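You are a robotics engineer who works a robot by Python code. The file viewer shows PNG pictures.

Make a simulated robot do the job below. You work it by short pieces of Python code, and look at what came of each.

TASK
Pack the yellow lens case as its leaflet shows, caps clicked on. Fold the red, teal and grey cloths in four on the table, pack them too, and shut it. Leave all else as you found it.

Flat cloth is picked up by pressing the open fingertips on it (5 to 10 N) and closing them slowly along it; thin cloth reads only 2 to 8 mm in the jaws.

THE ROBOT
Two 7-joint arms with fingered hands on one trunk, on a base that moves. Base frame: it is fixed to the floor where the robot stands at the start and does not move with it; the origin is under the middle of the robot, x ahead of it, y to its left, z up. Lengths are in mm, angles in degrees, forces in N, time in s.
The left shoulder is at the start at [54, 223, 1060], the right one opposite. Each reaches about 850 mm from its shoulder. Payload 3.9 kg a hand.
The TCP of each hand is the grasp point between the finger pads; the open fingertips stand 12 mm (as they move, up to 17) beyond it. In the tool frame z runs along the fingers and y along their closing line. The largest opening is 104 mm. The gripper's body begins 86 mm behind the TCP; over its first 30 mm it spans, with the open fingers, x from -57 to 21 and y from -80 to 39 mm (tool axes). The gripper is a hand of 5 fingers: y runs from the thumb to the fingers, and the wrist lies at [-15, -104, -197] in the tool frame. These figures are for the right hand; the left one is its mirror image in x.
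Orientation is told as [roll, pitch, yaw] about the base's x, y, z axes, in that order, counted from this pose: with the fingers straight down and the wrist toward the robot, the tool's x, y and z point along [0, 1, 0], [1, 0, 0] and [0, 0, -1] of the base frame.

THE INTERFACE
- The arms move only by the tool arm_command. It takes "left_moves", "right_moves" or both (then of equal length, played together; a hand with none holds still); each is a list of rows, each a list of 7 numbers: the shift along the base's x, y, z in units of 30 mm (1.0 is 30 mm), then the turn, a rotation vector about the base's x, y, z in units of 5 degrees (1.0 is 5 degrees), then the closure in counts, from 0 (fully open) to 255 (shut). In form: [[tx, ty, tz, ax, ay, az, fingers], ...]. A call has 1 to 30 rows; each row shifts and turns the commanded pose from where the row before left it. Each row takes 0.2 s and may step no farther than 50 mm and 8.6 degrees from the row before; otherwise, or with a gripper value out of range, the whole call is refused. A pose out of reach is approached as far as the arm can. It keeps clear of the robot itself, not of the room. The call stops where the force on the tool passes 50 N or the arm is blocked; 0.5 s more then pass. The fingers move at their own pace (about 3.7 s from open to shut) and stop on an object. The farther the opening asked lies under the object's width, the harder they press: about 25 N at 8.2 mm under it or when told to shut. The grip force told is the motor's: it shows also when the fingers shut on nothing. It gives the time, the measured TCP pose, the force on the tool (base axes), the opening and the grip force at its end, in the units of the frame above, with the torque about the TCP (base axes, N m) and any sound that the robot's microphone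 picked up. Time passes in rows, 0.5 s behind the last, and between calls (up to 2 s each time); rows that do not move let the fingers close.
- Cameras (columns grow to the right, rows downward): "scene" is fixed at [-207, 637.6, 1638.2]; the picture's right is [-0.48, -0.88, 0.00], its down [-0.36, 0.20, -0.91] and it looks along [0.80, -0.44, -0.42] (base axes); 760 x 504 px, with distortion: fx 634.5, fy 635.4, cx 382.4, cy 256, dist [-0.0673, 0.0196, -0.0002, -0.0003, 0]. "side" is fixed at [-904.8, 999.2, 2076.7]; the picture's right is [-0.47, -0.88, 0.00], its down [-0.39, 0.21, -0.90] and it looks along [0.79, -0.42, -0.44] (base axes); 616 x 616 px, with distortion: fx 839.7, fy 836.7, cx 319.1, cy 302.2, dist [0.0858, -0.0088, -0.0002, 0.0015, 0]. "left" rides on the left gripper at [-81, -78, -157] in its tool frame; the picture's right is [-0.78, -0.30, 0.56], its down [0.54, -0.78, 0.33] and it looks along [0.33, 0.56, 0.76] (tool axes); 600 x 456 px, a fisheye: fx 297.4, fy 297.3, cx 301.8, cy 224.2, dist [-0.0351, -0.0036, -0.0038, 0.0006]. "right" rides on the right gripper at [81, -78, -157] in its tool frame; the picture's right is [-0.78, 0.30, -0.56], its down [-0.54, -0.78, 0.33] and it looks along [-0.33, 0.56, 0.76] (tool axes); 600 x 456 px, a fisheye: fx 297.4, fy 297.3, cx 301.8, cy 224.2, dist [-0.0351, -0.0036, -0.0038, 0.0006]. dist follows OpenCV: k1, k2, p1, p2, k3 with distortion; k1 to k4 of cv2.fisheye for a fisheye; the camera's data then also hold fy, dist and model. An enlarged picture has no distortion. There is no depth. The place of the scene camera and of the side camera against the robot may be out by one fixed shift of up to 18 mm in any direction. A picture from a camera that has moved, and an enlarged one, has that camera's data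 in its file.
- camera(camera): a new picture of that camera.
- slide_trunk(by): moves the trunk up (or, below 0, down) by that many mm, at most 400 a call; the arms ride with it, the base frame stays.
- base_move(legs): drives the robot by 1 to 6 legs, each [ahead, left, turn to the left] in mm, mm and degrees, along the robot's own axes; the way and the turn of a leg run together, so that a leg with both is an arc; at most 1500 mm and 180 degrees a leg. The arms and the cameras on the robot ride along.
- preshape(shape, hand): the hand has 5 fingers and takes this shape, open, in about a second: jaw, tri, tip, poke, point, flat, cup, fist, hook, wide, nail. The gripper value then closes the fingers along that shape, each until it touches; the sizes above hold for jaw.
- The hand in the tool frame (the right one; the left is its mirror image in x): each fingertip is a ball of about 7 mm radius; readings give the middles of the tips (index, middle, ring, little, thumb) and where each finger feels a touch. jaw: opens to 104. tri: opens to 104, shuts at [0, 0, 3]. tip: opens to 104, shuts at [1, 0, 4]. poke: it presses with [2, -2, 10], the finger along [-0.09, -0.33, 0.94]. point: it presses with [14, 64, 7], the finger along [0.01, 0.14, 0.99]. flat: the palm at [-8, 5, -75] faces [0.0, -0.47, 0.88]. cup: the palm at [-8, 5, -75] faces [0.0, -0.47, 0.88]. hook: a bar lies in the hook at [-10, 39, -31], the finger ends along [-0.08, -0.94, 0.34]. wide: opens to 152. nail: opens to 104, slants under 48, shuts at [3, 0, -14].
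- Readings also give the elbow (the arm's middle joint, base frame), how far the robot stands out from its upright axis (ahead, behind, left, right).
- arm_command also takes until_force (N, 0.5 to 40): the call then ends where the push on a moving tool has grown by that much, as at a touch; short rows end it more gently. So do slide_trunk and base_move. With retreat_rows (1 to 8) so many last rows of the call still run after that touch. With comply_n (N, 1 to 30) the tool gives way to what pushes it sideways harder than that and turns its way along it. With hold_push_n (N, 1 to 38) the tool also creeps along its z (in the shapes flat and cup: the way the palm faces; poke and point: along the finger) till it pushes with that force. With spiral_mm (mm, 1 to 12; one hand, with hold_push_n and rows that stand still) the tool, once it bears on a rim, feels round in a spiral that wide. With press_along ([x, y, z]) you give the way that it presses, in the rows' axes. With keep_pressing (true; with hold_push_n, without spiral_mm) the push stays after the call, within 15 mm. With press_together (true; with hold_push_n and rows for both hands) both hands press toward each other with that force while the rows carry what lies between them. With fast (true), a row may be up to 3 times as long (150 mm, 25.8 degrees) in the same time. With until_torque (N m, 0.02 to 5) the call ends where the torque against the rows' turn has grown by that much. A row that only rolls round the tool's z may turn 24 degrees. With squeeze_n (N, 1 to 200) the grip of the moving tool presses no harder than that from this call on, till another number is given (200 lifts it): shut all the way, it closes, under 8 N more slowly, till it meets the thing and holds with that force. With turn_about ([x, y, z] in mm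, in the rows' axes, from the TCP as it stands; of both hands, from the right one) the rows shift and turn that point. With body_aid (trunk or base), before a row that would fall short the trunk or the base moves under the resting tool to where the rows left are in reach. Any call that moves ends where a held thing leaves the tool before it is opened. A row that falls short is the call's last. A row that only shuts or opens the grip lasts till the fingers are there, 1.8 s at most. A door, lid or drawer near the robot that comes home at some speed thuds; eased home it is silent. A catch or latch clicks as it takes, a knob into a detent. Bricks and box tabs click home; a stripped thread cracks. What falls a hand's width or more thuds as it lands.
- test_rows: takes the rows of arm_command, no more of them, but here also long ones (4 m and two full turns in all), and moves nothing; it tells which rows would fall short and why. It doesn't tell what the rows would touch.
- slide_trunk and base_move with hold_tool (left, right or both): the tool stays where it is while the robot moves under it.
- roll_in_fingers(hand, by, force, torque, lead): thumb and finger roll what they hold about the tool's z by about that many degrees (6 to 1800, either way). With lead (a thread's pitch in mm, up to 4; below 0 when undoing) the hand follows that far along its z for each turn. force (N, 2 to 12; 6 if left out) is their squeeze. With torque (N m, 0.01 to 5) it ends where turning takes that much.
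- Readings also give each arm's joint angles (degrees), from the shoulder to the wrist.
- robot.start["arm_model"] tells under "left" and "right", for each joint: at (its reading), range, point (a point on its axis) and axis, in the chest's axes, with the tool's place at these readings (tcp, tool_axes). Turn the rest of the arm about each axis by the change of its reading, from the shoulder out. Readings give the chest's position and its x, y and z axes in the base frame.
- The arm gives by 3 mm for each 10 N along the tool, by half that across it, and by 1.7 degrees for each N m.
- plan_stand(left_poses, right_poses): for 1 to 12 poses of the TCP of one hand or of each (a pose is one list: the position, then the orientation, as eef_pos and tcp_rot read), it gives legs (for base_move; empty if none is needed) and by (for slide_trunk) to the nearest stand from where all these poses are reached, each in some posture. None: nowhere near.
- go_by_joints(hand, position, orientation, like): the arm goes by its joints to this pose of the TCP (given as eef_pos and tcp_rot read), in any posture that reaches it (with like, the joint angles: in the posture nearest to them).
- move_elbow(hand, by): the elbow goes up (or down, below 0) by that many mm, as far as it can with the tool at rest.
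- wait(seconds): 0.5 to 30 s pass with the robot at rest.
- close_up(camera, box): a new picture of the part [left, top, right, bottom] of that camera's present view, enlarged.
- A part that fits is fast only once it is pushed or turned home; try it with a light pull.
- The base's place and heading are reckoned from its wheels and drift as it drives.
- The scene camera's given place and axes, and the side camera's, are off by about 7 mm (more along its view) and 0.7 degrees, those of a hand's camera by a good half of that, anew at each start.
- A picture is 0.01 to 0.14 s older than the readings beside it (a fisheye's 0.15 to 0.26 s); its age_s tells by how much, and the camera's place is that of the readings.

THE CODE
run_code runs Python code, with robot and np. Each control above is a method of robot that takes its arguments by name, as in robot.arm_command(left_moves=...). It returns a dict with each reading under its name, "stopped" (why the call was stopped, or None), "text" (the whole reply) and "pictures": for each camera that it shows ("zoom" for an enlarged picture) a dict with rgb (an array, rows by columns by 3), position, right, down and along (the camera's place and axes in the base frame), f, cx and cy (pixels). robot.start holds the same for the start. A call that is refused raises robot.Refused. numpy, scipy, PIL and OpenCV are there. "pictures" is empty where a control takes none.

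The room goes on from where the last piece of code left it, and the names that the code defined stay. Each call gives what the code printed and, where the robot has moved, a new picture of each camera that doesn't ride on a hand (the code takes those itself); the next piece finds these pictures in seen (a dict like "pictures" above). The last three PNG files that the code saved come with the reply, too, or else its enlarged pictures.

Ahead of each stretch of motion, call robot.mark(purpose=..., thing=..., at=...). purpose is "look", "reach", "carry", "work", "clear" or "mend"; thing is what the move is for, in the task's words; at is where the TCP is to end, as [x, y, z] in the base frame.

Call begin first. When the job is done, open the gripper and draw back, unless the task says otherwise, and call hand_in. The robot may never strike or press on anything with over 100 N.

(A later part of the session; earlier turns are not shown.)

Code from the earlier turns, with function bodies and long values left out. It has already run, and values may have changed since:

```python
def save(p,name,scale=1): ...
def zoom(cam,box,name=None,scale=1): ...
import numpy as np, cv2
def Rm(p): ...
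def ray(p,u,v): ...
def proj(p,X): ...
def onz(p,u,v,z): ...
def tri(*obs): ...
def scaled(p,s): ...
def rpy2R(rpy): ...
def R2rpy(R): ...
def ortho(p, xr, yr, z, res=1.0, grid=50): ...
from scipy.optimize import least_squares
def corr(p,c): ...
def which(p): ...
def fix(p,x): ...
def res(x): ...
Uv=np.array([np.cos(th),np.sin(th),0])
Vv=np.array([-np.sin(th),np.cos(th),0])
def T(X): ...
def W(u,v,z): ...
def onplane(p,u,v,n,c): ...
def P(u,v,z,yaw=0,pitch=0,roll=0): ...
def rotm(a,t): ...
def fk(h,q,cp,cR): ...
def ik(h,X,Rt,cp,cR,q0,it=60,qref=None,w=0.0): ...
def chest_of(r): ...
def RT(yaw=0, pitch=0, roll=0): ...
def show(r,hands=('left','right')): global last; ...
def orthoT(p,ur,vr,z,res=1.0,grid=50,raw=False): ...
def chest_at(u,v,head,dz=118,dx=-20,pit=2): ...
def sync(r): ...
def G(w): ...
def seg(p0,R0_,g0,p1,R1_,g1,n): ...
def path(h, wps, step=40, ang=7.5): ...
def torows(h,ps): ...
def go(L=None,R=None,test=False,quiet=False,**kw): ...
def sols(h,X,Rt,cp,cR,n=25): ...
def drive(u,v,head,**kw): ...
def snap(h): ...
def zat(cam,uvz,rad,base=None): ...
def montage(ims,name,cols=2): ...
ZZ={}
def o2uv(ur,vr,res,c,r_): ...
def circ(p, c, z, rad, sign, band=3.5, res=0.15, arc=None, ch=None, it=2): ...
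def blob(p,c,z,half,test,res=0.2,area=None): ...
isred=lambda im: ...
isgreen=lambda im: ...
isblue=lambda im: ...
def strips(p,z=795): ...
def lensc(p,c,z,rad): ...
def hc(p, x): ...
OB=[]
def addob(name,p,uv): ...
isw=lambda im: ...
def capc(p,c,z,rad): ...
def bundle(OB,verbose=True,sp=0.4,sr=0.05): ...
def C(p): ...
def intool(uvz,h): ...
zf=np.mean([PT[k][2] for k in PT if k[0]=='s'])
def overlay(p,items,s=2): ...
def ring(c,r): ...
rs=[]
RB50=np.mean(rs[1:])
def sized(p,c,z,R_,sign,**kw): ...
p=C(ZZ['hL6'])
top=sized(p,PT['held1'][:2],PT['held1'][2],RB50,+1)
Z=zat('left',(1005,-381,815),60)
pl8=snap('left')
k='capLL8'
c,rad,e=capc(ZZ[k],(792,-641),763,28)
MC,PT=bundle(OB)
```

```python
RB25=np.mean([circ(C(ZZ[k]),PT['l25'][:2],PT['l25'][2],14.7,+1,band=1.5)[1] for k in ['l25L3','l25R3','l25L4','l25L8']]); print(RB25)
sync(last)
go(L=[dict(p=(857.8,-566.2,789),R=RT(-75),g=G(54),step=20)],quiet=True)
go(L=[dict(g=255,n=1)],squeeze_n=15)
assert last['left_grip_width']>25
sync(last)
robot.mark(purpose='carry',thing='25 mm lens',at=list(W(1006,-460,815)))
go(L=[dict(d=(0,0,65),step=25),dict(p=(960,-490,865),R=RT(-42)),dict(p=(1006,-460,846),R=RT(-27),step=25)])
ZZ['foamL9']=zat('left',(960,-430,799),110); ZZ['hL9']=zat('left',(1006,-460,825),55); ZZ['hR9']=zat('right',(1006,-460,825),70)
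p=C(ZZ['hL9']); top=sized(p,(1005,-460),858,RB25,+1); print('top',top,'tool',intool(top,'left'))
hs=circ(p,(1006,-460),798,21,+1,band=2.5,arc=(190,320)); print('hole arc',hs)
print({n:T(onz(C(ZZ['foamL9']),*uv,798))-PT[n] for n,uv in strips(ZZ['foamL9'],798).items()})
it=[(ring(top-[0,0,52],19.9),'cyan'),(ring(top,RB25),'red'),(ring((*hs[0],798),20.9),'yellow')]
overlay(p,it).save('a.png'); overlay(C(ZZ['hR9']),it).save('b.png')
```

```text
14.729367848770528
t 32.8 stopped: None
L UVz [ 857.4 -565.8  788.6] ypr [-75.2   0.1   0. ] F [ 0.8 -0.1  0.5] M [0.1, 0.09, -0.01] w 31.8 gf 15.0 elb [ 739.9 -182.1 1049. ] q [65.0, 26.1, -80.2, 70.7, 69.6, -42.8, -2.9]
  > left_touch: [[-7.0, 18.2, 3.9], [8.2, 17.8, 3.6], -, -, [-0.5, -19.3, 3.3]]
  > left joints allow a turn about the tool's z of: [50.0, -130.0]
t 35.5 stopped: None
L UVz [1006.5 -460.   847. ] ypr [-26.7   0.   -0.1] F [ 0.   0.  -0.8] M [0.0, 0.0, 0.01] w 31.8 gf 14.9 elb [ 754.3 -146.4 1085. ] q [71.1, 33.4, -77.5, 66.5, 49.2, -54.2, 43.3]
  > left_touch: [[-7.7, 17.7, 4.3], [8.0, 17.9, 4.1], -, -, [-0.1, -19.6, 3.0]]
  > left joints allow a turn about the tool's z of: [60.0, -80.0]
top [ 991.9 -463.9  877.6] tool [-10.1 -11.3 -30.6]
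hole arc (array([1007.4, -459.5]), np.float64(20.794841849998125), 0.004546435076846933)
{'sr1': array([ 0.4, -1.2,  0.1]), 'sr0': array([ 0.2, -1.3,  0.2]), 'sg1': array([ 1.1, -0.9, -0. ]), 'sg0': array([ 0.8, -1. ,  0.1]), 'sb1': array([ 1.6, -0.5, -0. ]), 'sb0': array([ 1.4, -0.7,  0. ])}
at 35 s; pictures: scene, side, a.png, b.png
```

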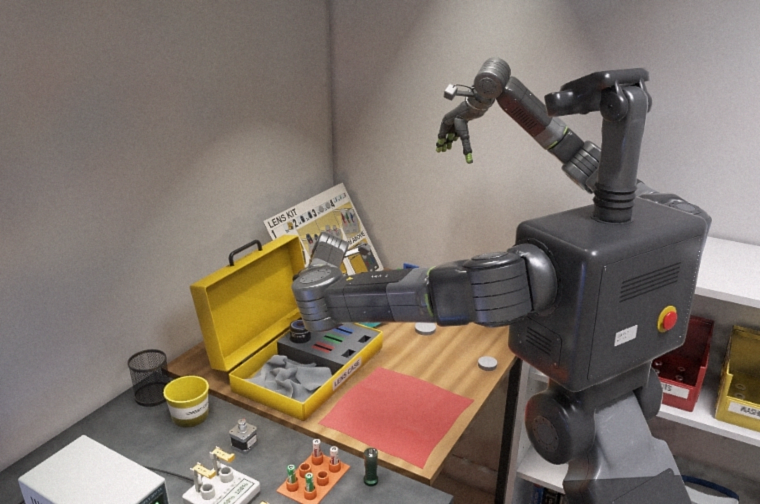

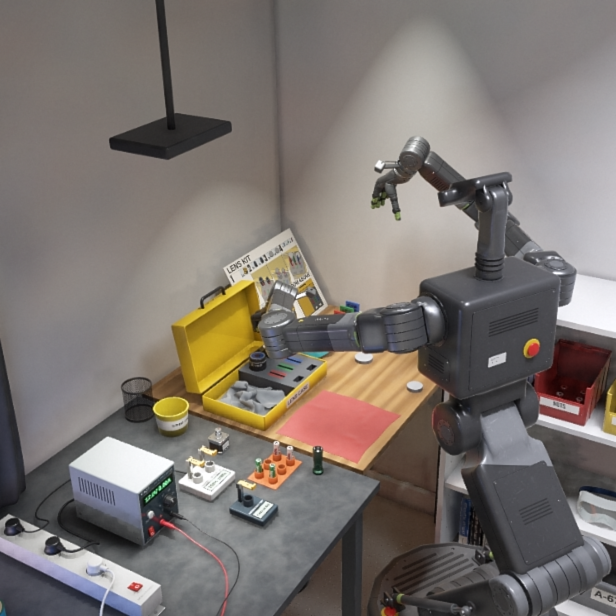

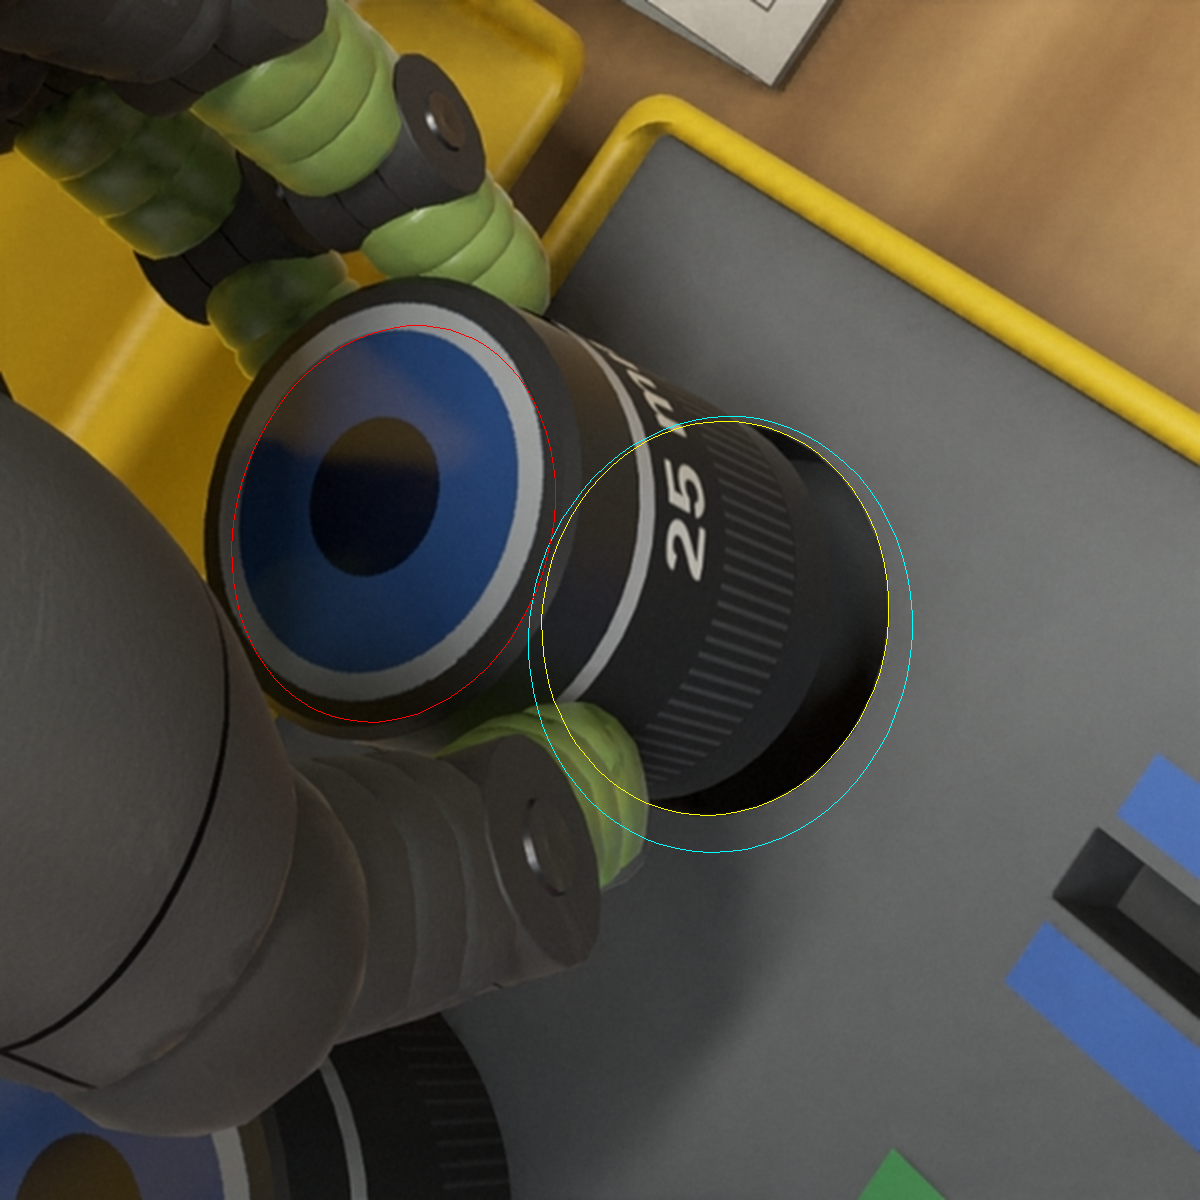

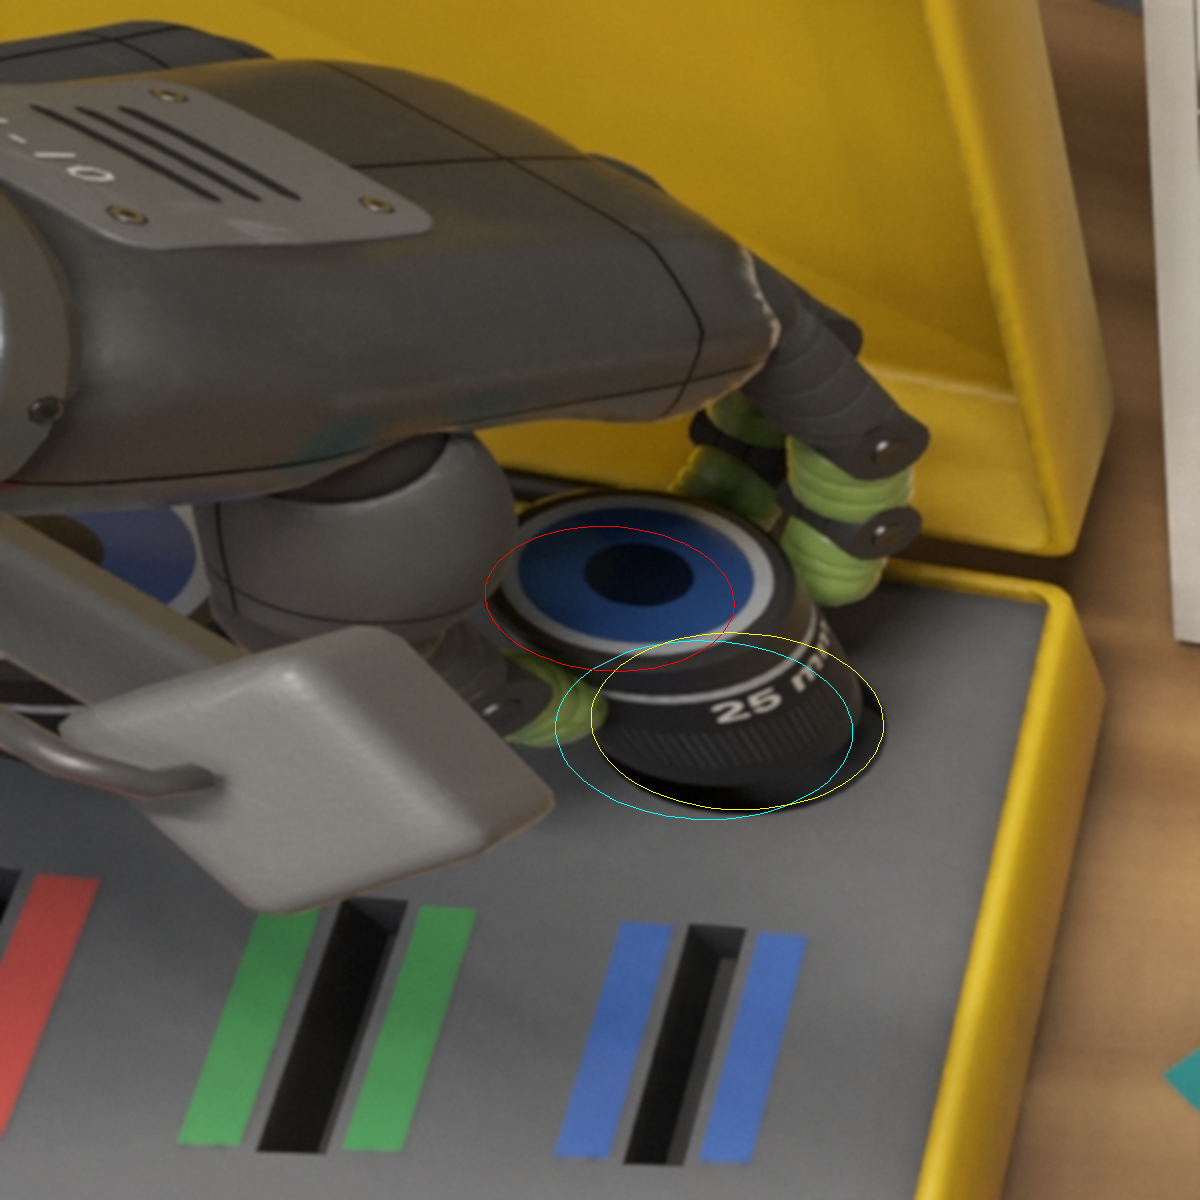

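```python
c,rad,e=circ(p,onz(scaled(p,2),376,497,859.5)@np.c_[Uv,Vv],859.5,RB25,+1,band=1.5); print(c,rad)
top=sized(p,c,859.5,RB25,+1); print('top',top,'tool',intool(top,'left'))
ZZ['foamR9']=zat('right',(940,-418,799),125)
print({n:T(onz(C(ZZ['foamR9']),*uv,798))-PT[n] for n,uv in strips(ZZ['foamR9'],798).items()})
it=[(ring(top-[0,0,52],19.8),'cyan'),(ring(top,RB25),'red'),(ring((*hs[0],798),20.9),'yellow')]
overlay(p,it).save('a.png'); overlay(C(ZZ['hR9']),it).save('b.png')
```

```text
[1007.5 -459.4] 14.746085464398574
top [1007.4 -459.5  859.6] tool [  0.8   0.5 -12.6]
{'sr0': array([-0.1, -0.3,  0.2]), 'sr1': array([ 0. , -0.2,  0.1]), 'sg1': array([ 0. , -0.2, -0. ]), 'sg0': array([-2.2, -0.3,  0.1]), 'sb1': array([-0.1, -0.1, -0. ]), 'sb0': array([-0.1, -0.1,  0. ])}
at 35 s; pictures: a.png, b.png
```

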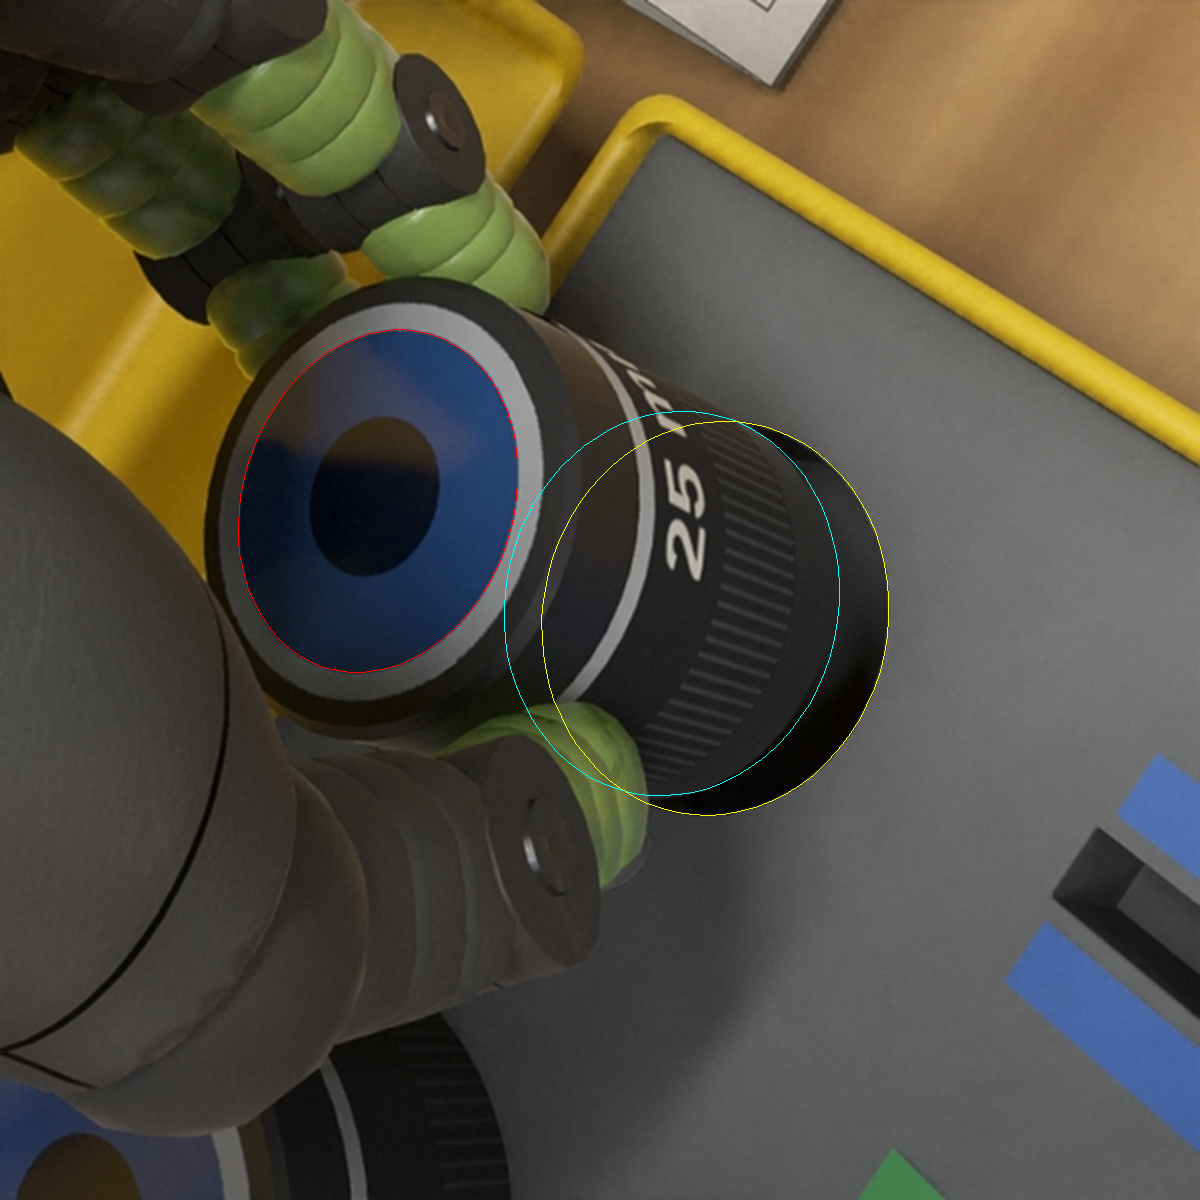

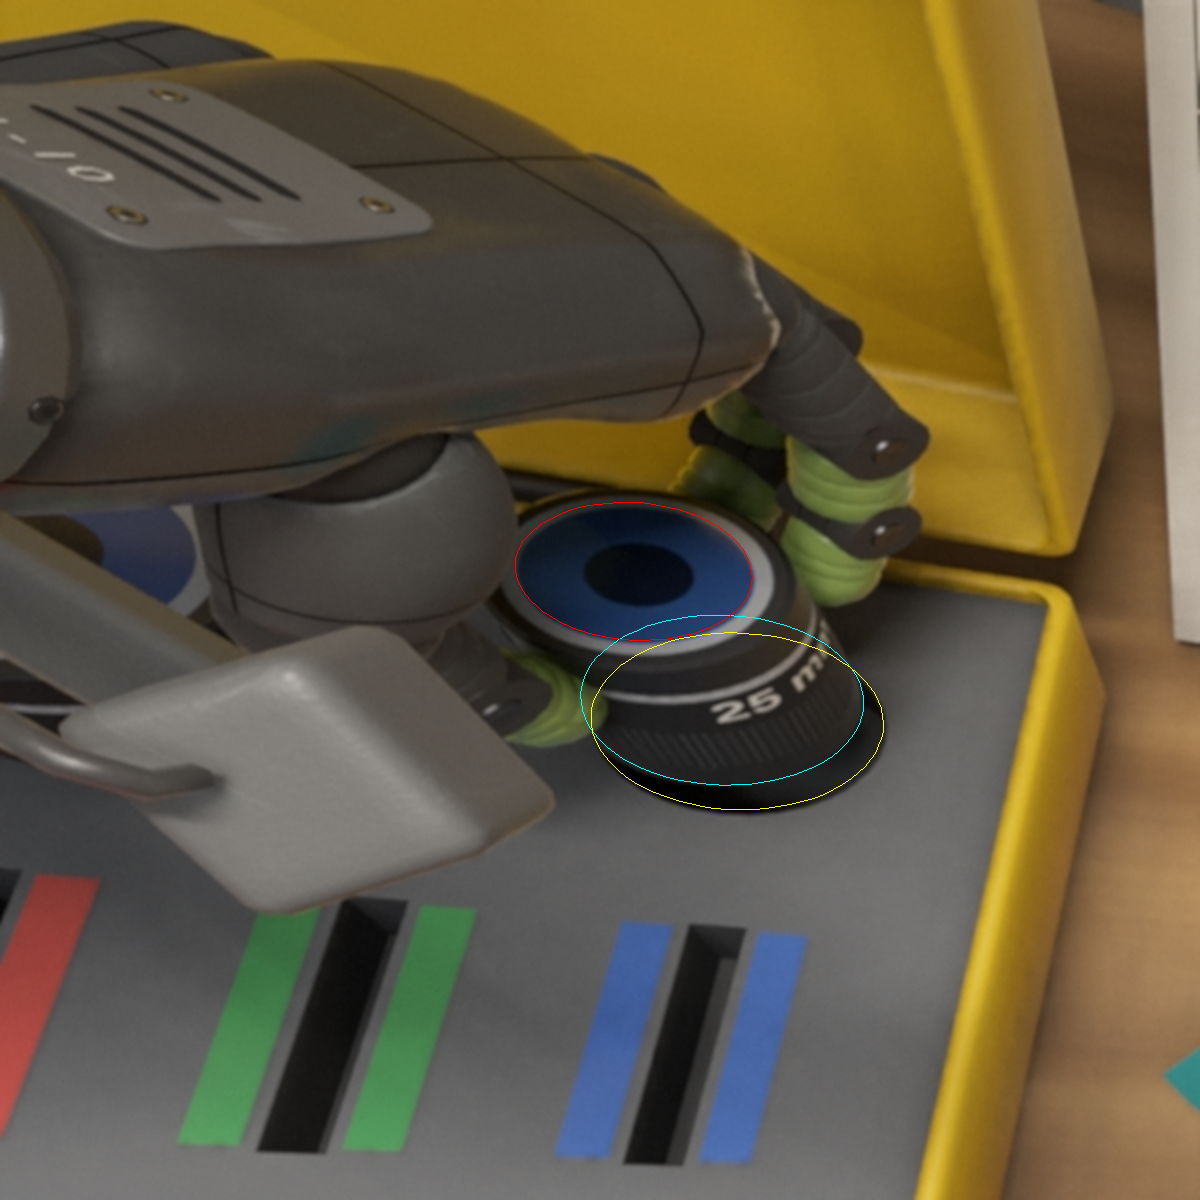

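```python
sync(last)
go(L=[dict(d=(0.2,-0.3,-5),n=1),dict(d=(0,0,-30),step=6)],until_force=5)
Z=zat('left',(1006,-460,815),60); save(Z,'a.png',1.2)
```

```text
t 37.3 stopped: None
L UVz [1006.3 -460.2  814.1] ypr [-26.8  -0.5  -0.2] F [ 0.5 -0.2  2.4] M [0.01, 0.0, 0.0] w 31.8 gf 15.3 elb [ 748.5 -152.2 1069. ] q [67.9, 31.9, -77.6, 63.3, 47.1, -50.1, 43.6]
  > left_touch: [[-7.1, 18.3, 3.3], [8.5, 17.3, 4.4], -, -, [-1.1, -20.1, 2.8]]
  > left joints allow a turn about the tool's z of: [60.0, -70.0]
at 37 s; pictures: scene, side, a.png
```

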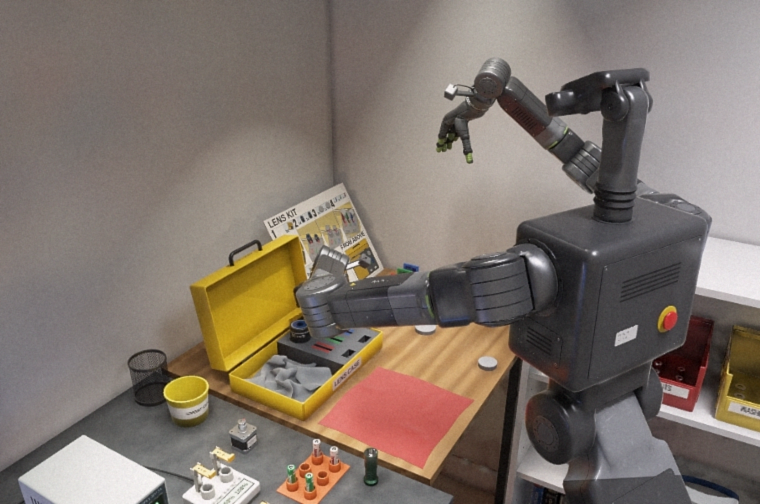

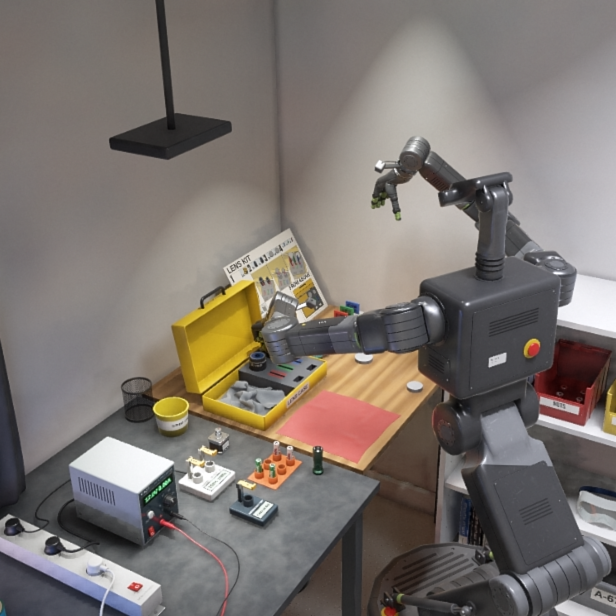

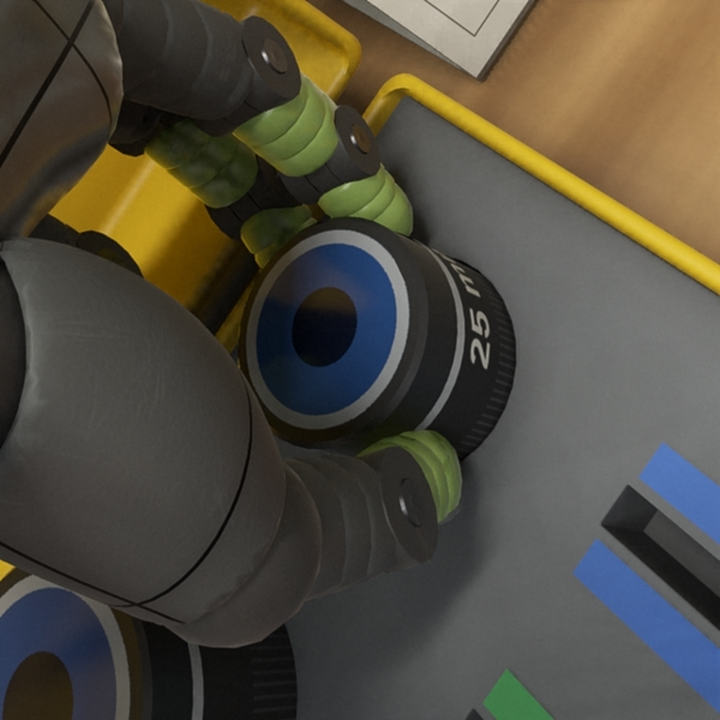

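```python
sync(last)
robot.mark(purpose='clear',thing='25 mm lens',at=list(W(1000,-460,865)))
go(L=[dict(g=G(52),n=1),dict(d=(0,0,25),step=25),dict(d=(-6,0,28),g=G(70),step=30)],quiet=True)
ZZ['l25in10']=zat('left',(1006,-460,827),45); ZZ['foamL10']=zat('left',(960,-430,799),110); ZZ['l50in10']=zat('left',(1005,-381,835),45)
robot.mark(purpose='reach',thing='large cap',at=list(W(793,-642,763)))
go(L=[dict(p=(880,-570,865),R=RT(-42)),dict(p=(793,-642,790),R=RT(-52))])
ZZ['capLL11']=zat('left',(793,-642,762),45)
k='capLL11'; c,rad,e=capc(ZZ[k],(792,-641),763,28); print(k,c,rad,e); addob('capL',ZZ[k],proj(ZZ[k],W(*c,763)))
print(circ(C(ZZ[k]),c,763.2,28,-1,ch=[0,0,1]))
ZZ['inR11']=zat('right',(1005,-420,830),90); save(ZZ['inR11'],'b.png',1.5); save(ZZ['capLL11'],'a.png',1.5)
for k,nm,c0,z,rb in [('l25in10','in25',(1006,-460),827,RB25),('inR11','in25',(1006,-460),827,RB25),('l50in7','in50',(1005,-381),835.5,RB50),('inR11','in50',(1005,-381),835.5,RB50)]:
    c,rad,e=lensc(C(ZZ[k]),c0,z,rb); print(k,nm,c,rad,e,sized(C(ZZ[k]),c,z,rb,+1))
```

```text
t 41.7 stopped: None
L UVz [ 791.9 -642.7  787.9] ypr [-51.9   0.2   0.3] F [ 0.5 -0.3  0.2] M [0.08, 0.08, 0.0] w 69.3 gf 0.0 elb [ 722.4 -252.  1040. ] q [65.5, 13.3, -85.5, 74.5, 37.8, -54.7, 49.5]
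  > left joints allow a turn about the tool's z of: [80.0, -90.0]
Traceback (most recent call last):
  File "code31", line 8, in <module>
    k='capLL11'; c,rad,e=capc(ZZ[k],(792,-641),763,28); print(k,c,rad,e); addob('capL',ZZ[k],proj(ZZ[k],W(*c,763)))
                         ~~~~^^^^^^^^^^^^^^^^^^^^^^^^^
  File "code20", line 56, in capc
    b=blob(p,c,z,(rad+12,rad+12),isw,area=(rad*rad*2,rad*rad*4)); c0=b[0][0]
                                                                     ~^^^
IndexError: list index out of range
at 42 s; pictures: scene, side, 118_zoom.png, 120_zoom.png, 123_zoom.png
```

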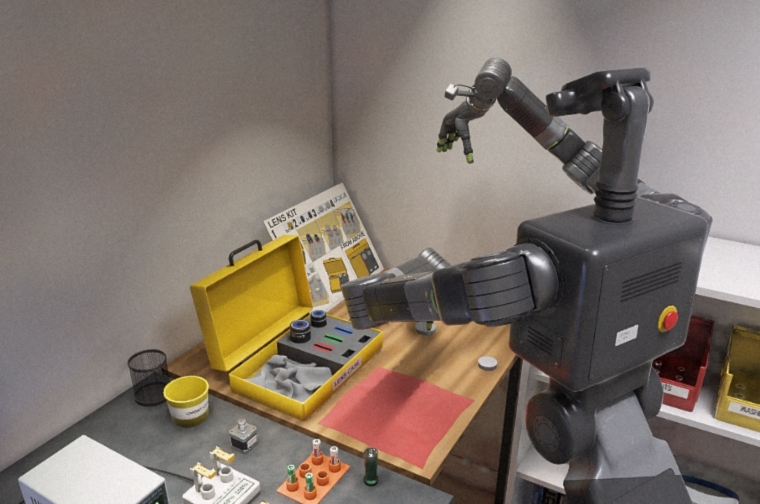

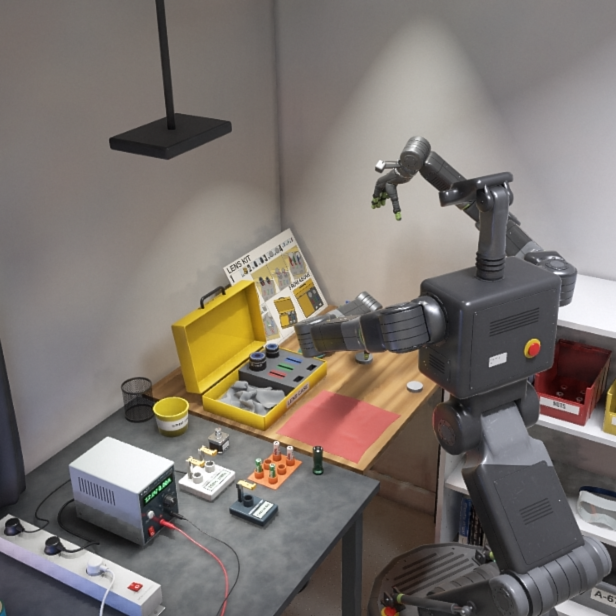

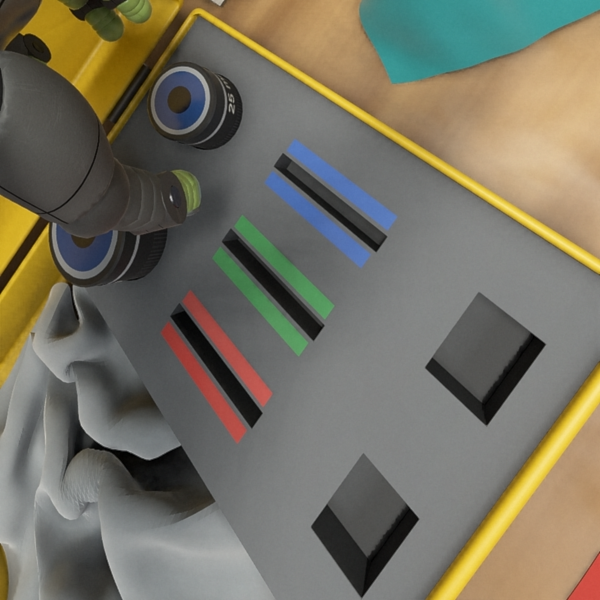

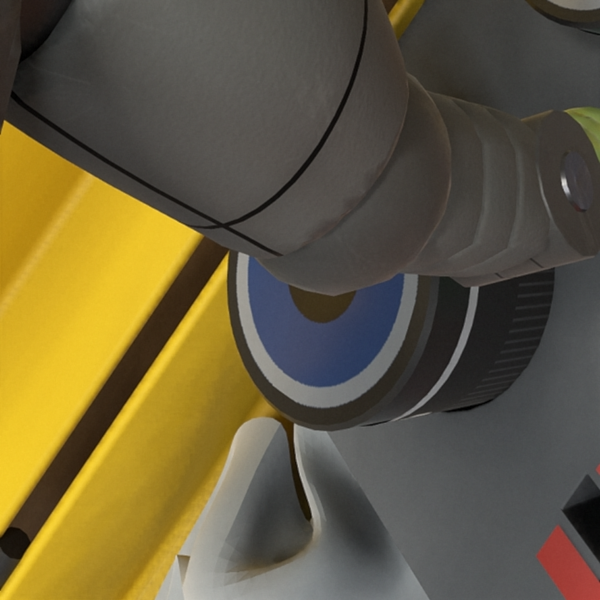

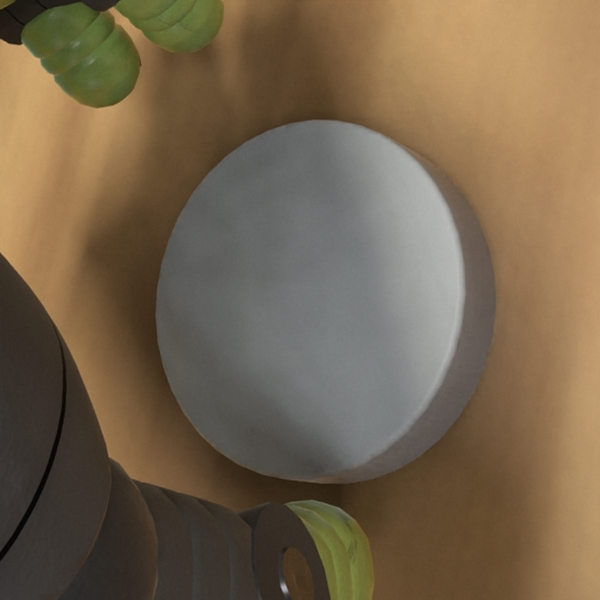

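```python
k='capLL11'; cc=circ(C(ZZ[k]),(793,-642.4),763.2,28,-1,ch=[-0.5,0,1]); print(cc)
ZZ['inR11']=zat('right',(1005,-420,830),90)
for k,nm,c0,z,rb in [('l25in10','in25',(1006,-460),827,RB25),('inR11','in25',(1006,-460),827,RB25),('l50in7','in50',(1005,-381),835.5,RB50),('inR11','in50',(1005,-381),835.5,RB50)]:
    try:
        c,rad,e=lensc(C(ZZ[k]),c0,z,rb); print(k,nm,c,rad,e,sized(C(ZZ[k]),c,z,rb,+1))
    except Exception as e: print(k,e)
sync(last)
go(L=[dict(p=(cc[0][0],cc[0][1],771),R=RT(-52),n=2),dict(d=(0,0,-11),step=3)],until_force=2.5)
print(last['left_fingertips'])
save(zat('left',(793,-642,758),55),'a.png',1.5)
```

```text
(array([ 791.7, -642.1]), np.float64(27.814400800374155), 0.004537128997526452)
l25in10 in25 [1005.7 -464.5] 15.860900381171277 0.5785033439440044 [ 993.8 -467.1  851.4]
inR11 in25 [1007.6 -459.6] 14.584716257224057 0.011167489721939816 [1010.3 -457.7  821.3]
l50in7 in50 [1005.5 -380.6] 18.429338864841313 0.0016413442083447194 [1005.2 -380.7  835.9]
inR11 in50 [1005.4 -381.4] 18.2964979687991 0.0123175295276301 [1006.7 -380.2  832.9]
t 44.0 stopped: stopped in row 6 (left hand): the force on the tool changed by as much as was asked; the commanded pose now lies on the row's line, as far along as the tool got
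L UVz [ 793.2 -642.3  762. ] ypr [-52.3   0.2  -0.3] F [-0.4  0.5  1.7] M [-0.01, -0.08, 0.02] w 69.6 gf 0.1 elb [ 715.  -254.6 1027. ] q [63.1, 12.4, -85.7, 70.8, 37.0, -51.0, 48.1]
  > left_touch: [-, [12.6, 40.5, 11.9], -, -, -]
  > left joints allow a turn about the tool's z of: [70.0, -80.0]
  > stopped in row 6 (left hand): the force on the tool changed by as much as was asked; the commanded pose now lies on the row's line, as far along as the tool got
[[-8.9, 41.0, 4.4], [8.9, 42.3, 4.4], [25.0, -6.9, -56.1], [37.7, -7.7, -62.3], [0.1, -43.5, 2.9]]
at 44 s; pictures: scene, side, a.png
```

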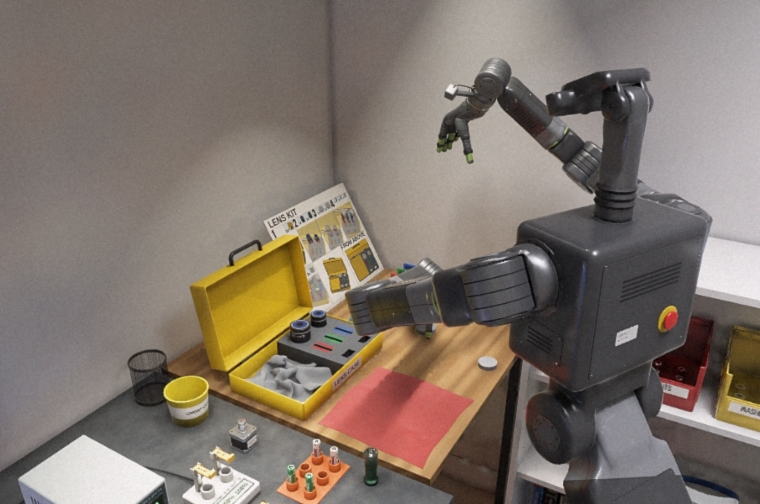

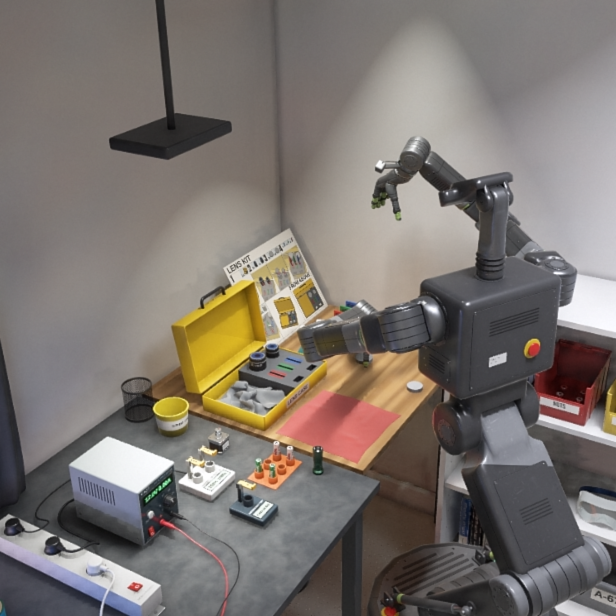

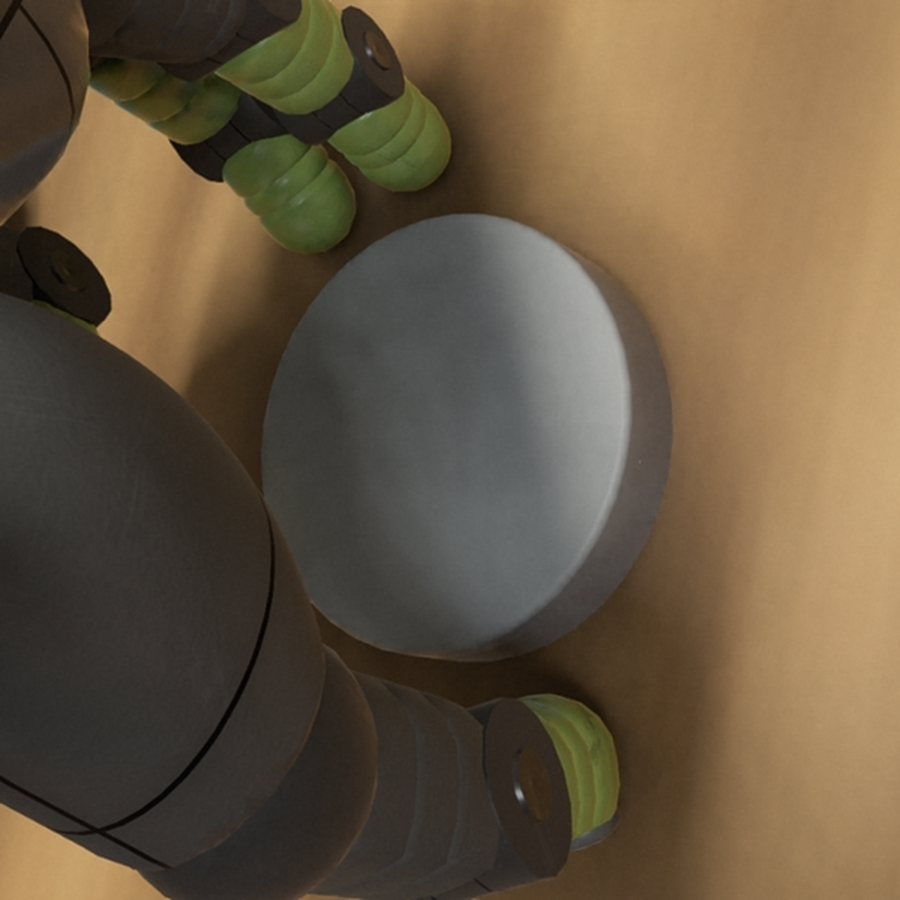

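```python
sync(last)
go(L=[dict(d=(0,0,0.6),n=1),dict(g=255,n=1)],squeeze_n=12)
assert last['left_grip_width']>40
Z=zat('left',(793,-642,758),55); cc=circ(C(Z),(792,-642),763,27.9,-1,ch=[-0.5,0,1]); print(cc, intool((*cc[0],763),'left'))
sync(last)
robot.mark(purpose='carry',thing='large cap',at=list(W(1005,-381,838)))
go(L=[dict(d=(0,0,30),step=15),dict(p=(830,-590,850),R=RT(-46)),dict(p=(965,-415,870),R=RT(-27)),dict(p=(1005.4,-380.8,858),R=RT(-22),step=25)])
ZZ['cL12']=zat('left',(1005,-381,840),55); ZZ['cR12']=zat('right',(1005,-381,840),60); ZZ['foamL12']=zat('left',(960,-410,799),110)
save(ZZ['cL12'],'a.png',2); save(ZZ['cR12'],'b.png',2)
```

```text
t 46.0 stopped: None
L UVz [ 792.3 -641.6  762.3] ypr [-52.3   0.3  -0.3] F [-0.1  0.1 -0.1] M [-0.01, -0.02, -0.01] w 48.6 gf 11.9 elb [ 715.5 -253.8 1027. ] q [63.1, 12.5, -85.7, 71.1, 37.0, -51.2, 48.2]
  > left_touch: [[-7.3, 26.7, 4.8], [7.2, 26.6, 4.3], -, -, [0.9, -26.8, 2.8]]
  > left joints allow a turn about the tool's z of: [70.0, -80.0]
(array([ 793.7, -642. ]), np.float64(27.91562497798522), 0.0991803239785547) [ 0.9  1.1 -0.7]
t 50.1 stopped: None
L UVz [1005.9 -381.   857.5] ypr [-22.   -0.1   0.2] F [-0.4 -0.  -0.5] M [-0.04, -0.08, -0.01] w 48.6 gf 12.0 elb [ 744.4  -77.5 1088.9] q [68.5, 45.5, -74.9, 78.2, 47.9, -56.9, 47.0]
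  > left_touch: [[-6.7, 26.8, 3.5], [7.7, 26.9, 3.6], -, -, [0.6, -26.9, 3.2]]
  > left joints allow a turn about the tool's z of: [80.0, -100.0]
at 50 s; pictures: scene, side, a.png, b.png
```

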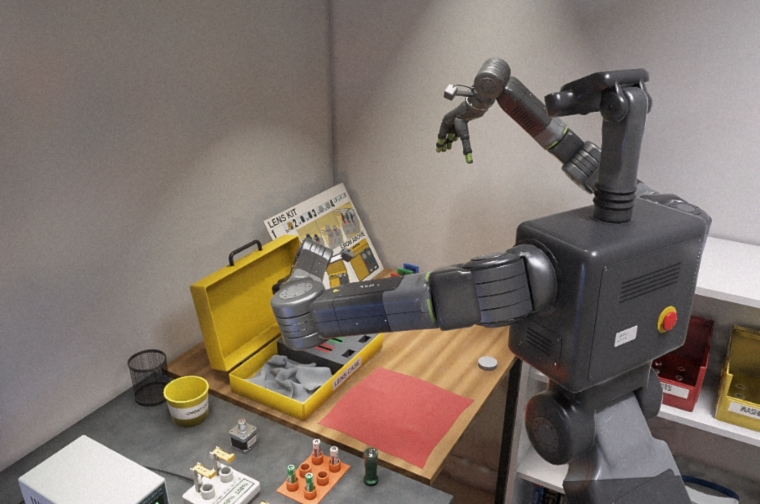

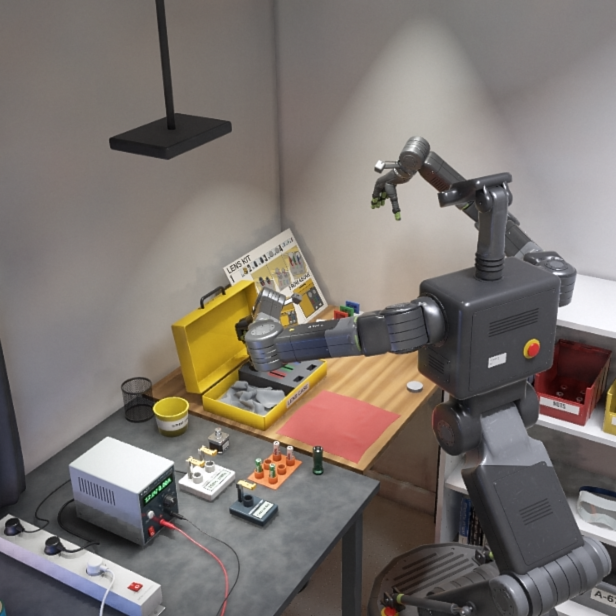

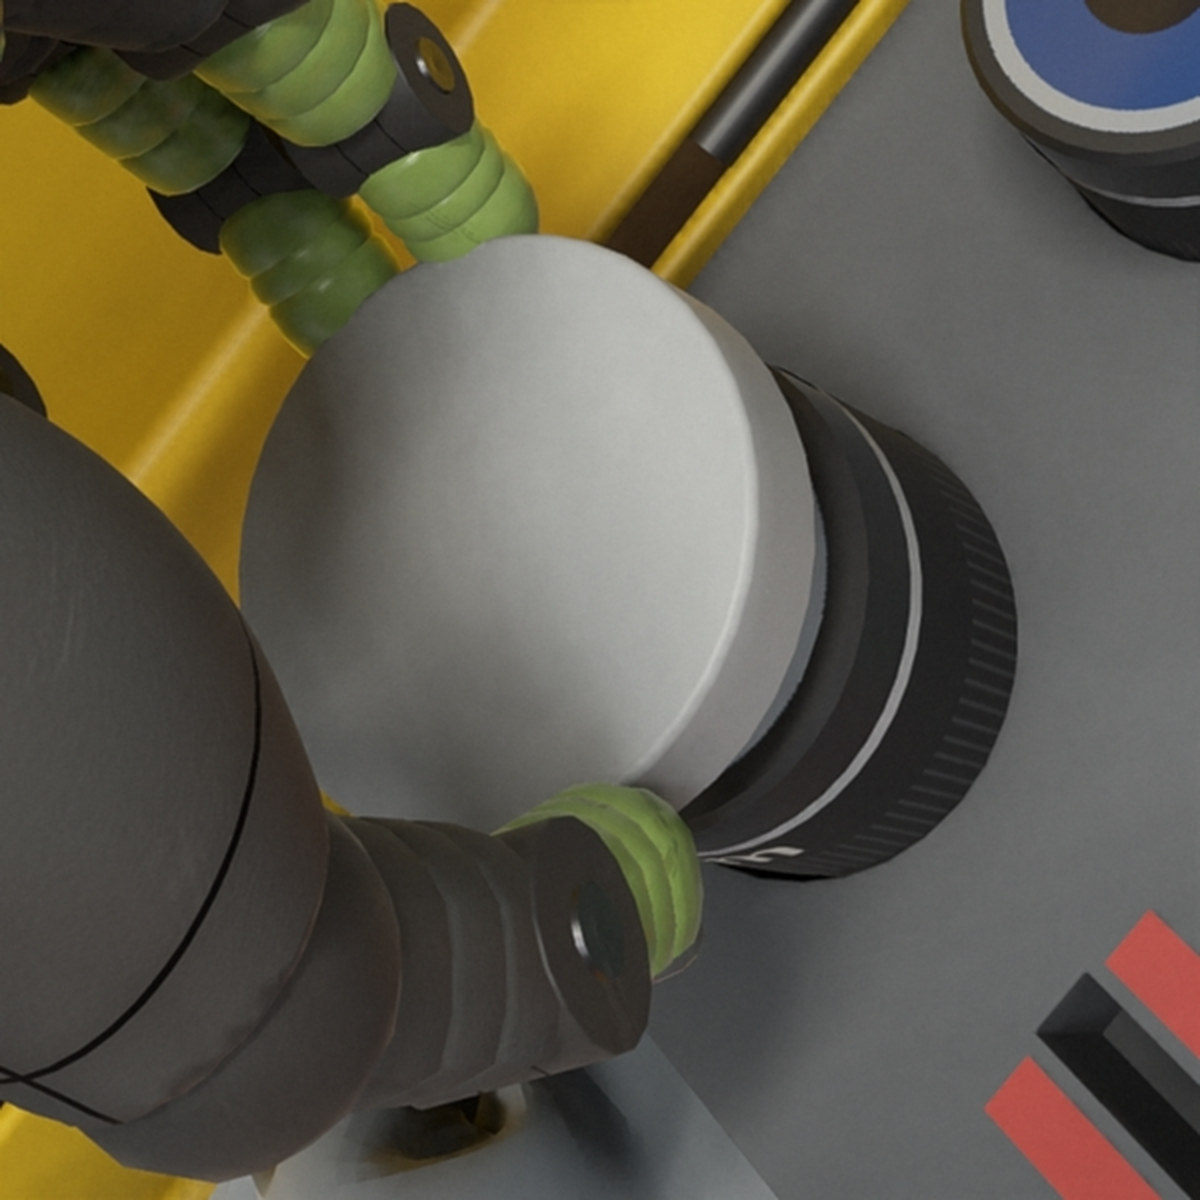

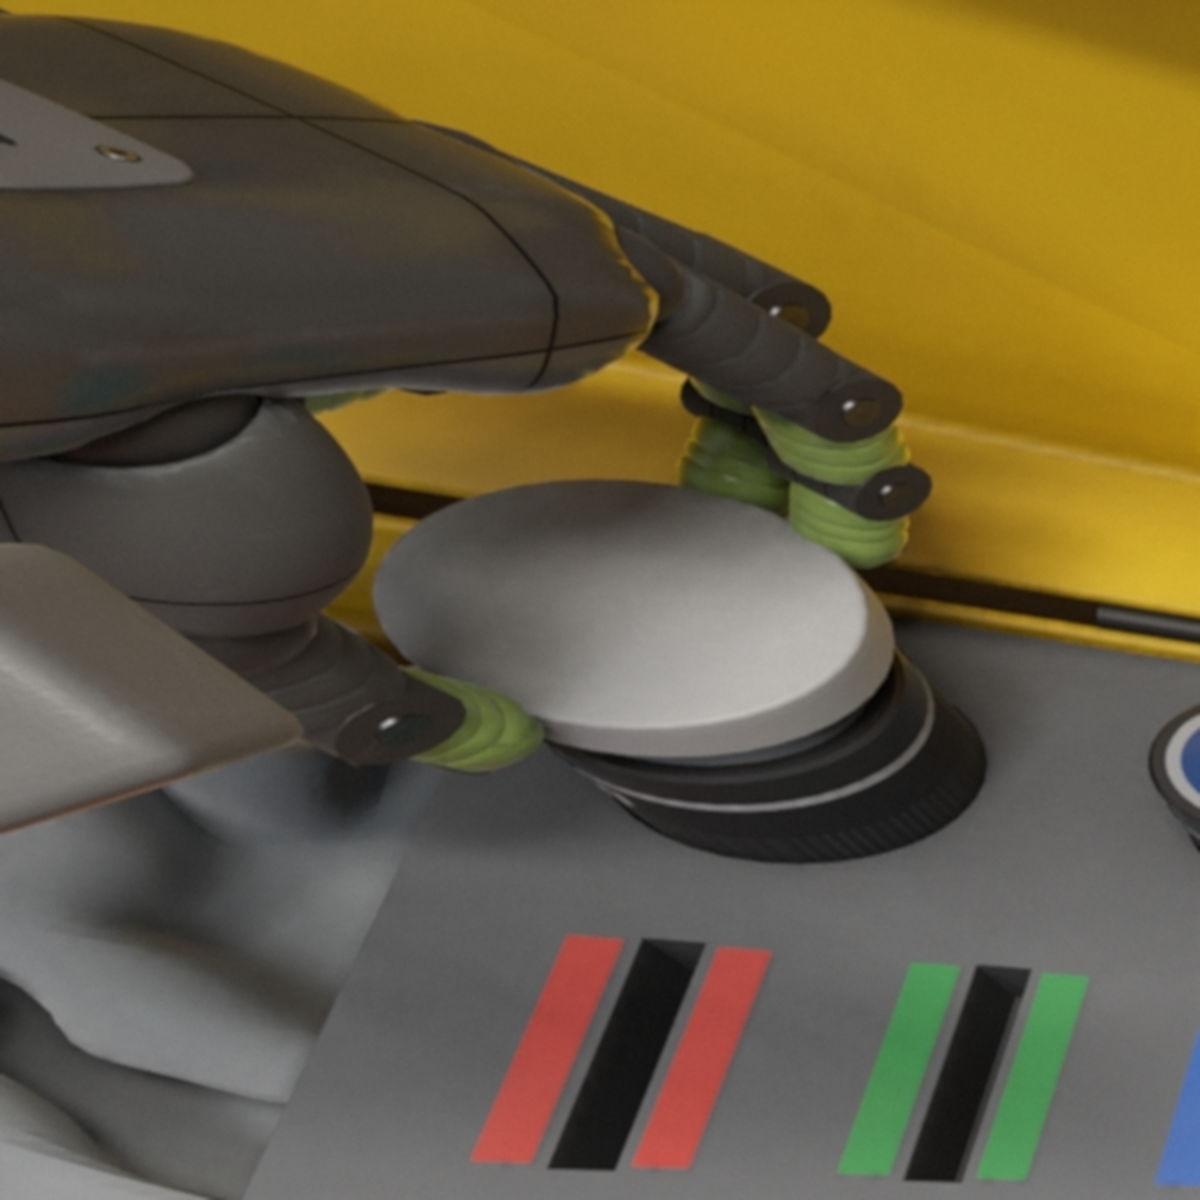

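```python
def stripoff(k):
    p=C(ZZ[k]); s=strips(ZZ[k],798); A=np.array([PT[n][:2] for n in s]); B=np.array([T(onz(p,*uv,798))[:2] for uv in s.values()])
    a=A-A.mean(0); b=B-B.mean(0); zc=(np.conj(a[:,0]+1j*a[:,1])*(b[:,0]+1j*b[:,1])).sum()/(a**2).sum()
    print(k,len(s),'shift',(B-A).mean(0).round(2).tolist(),'scale',abs(zc).round(4),'rot',np.degrees(np.angle(zc)).round(2))
for k in ['foamL7','foamL10','foamL12']: stripoff(k)
def fitc(p,pix,c0,R_,tilt=False):
    def f(x):
        n=rotm(Uv,np.radians(x[3]))@rotm(Vv,np.radians(x[4]))@np.array([0,0,1.]) if tilt else np.array([0,0,1.])
        c=W(*x[:3]); return [np.linalg.norm(onplane(p,u,v,n,n@c)-c)-R_ for u,v in pix]
    s=least_squares(f,list(c0)+([0,0] if tilt else [])); return s.x,np.abs(s.fun).max().round(2)
p=scaled(C(ZZ['cL12']),2)
pix=[(239,570),(248,490),(275,410),(310,357),(400,274),(480,243),(540,234),(600,247),(670,288),(730,372),(756,480),(750,580),(715,675),(660,755),(340,812)]
print(fitc(p,pix,(1006,-381,858),27.9),fitc(p,pix,(1006,-381,858),27.9,True))
p1=C(ZZ['cL12'])
print('white ring of lens',circ(p1,(1005.3,-380.7),835.8,21.3,-1,band=1.5,arc=(195,240)))
cp_=fitc(p,pix,(1006,-381,858),27.9)[0]
it=[(ring(cp_,27.9),'red'),(ring(cp_-[0,0,12],27.9),'red'),(ring((1005.3,-380.7,835.8),21.3),'cyan'),(ring((1005.3,-380.7,823.8),25),'cyan')]
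overlay(p1,it).save('a.png'); overlay(C(ZZ['l50in7']),it[2:]).save('b.png'); overlay(C(ZZ['cR12']),it).save('c.png')
```

```text
foamL7 6 shift [0.55, 0.73] scale 0.9992 rot 0.02
foamL10 6 shift [-0.02, 0.42] scale 1.0044 rot 0.01
foamL12 6 shift [-0.15, -0.46] scale 0.9976 rot -0.02
(array([1005.3, -380.9,  860.3]), np.float64(0.48)) (array([1006.4, -380.7,  858.7,    1.5,   -0.7]), np.float64(0.33))
white ring of lens (array([1012.5, -378.5]), np.float64(28.50420147976092), 0.028129260847119752)
at 50 s; pictures: a.png, b.png, c.png
```

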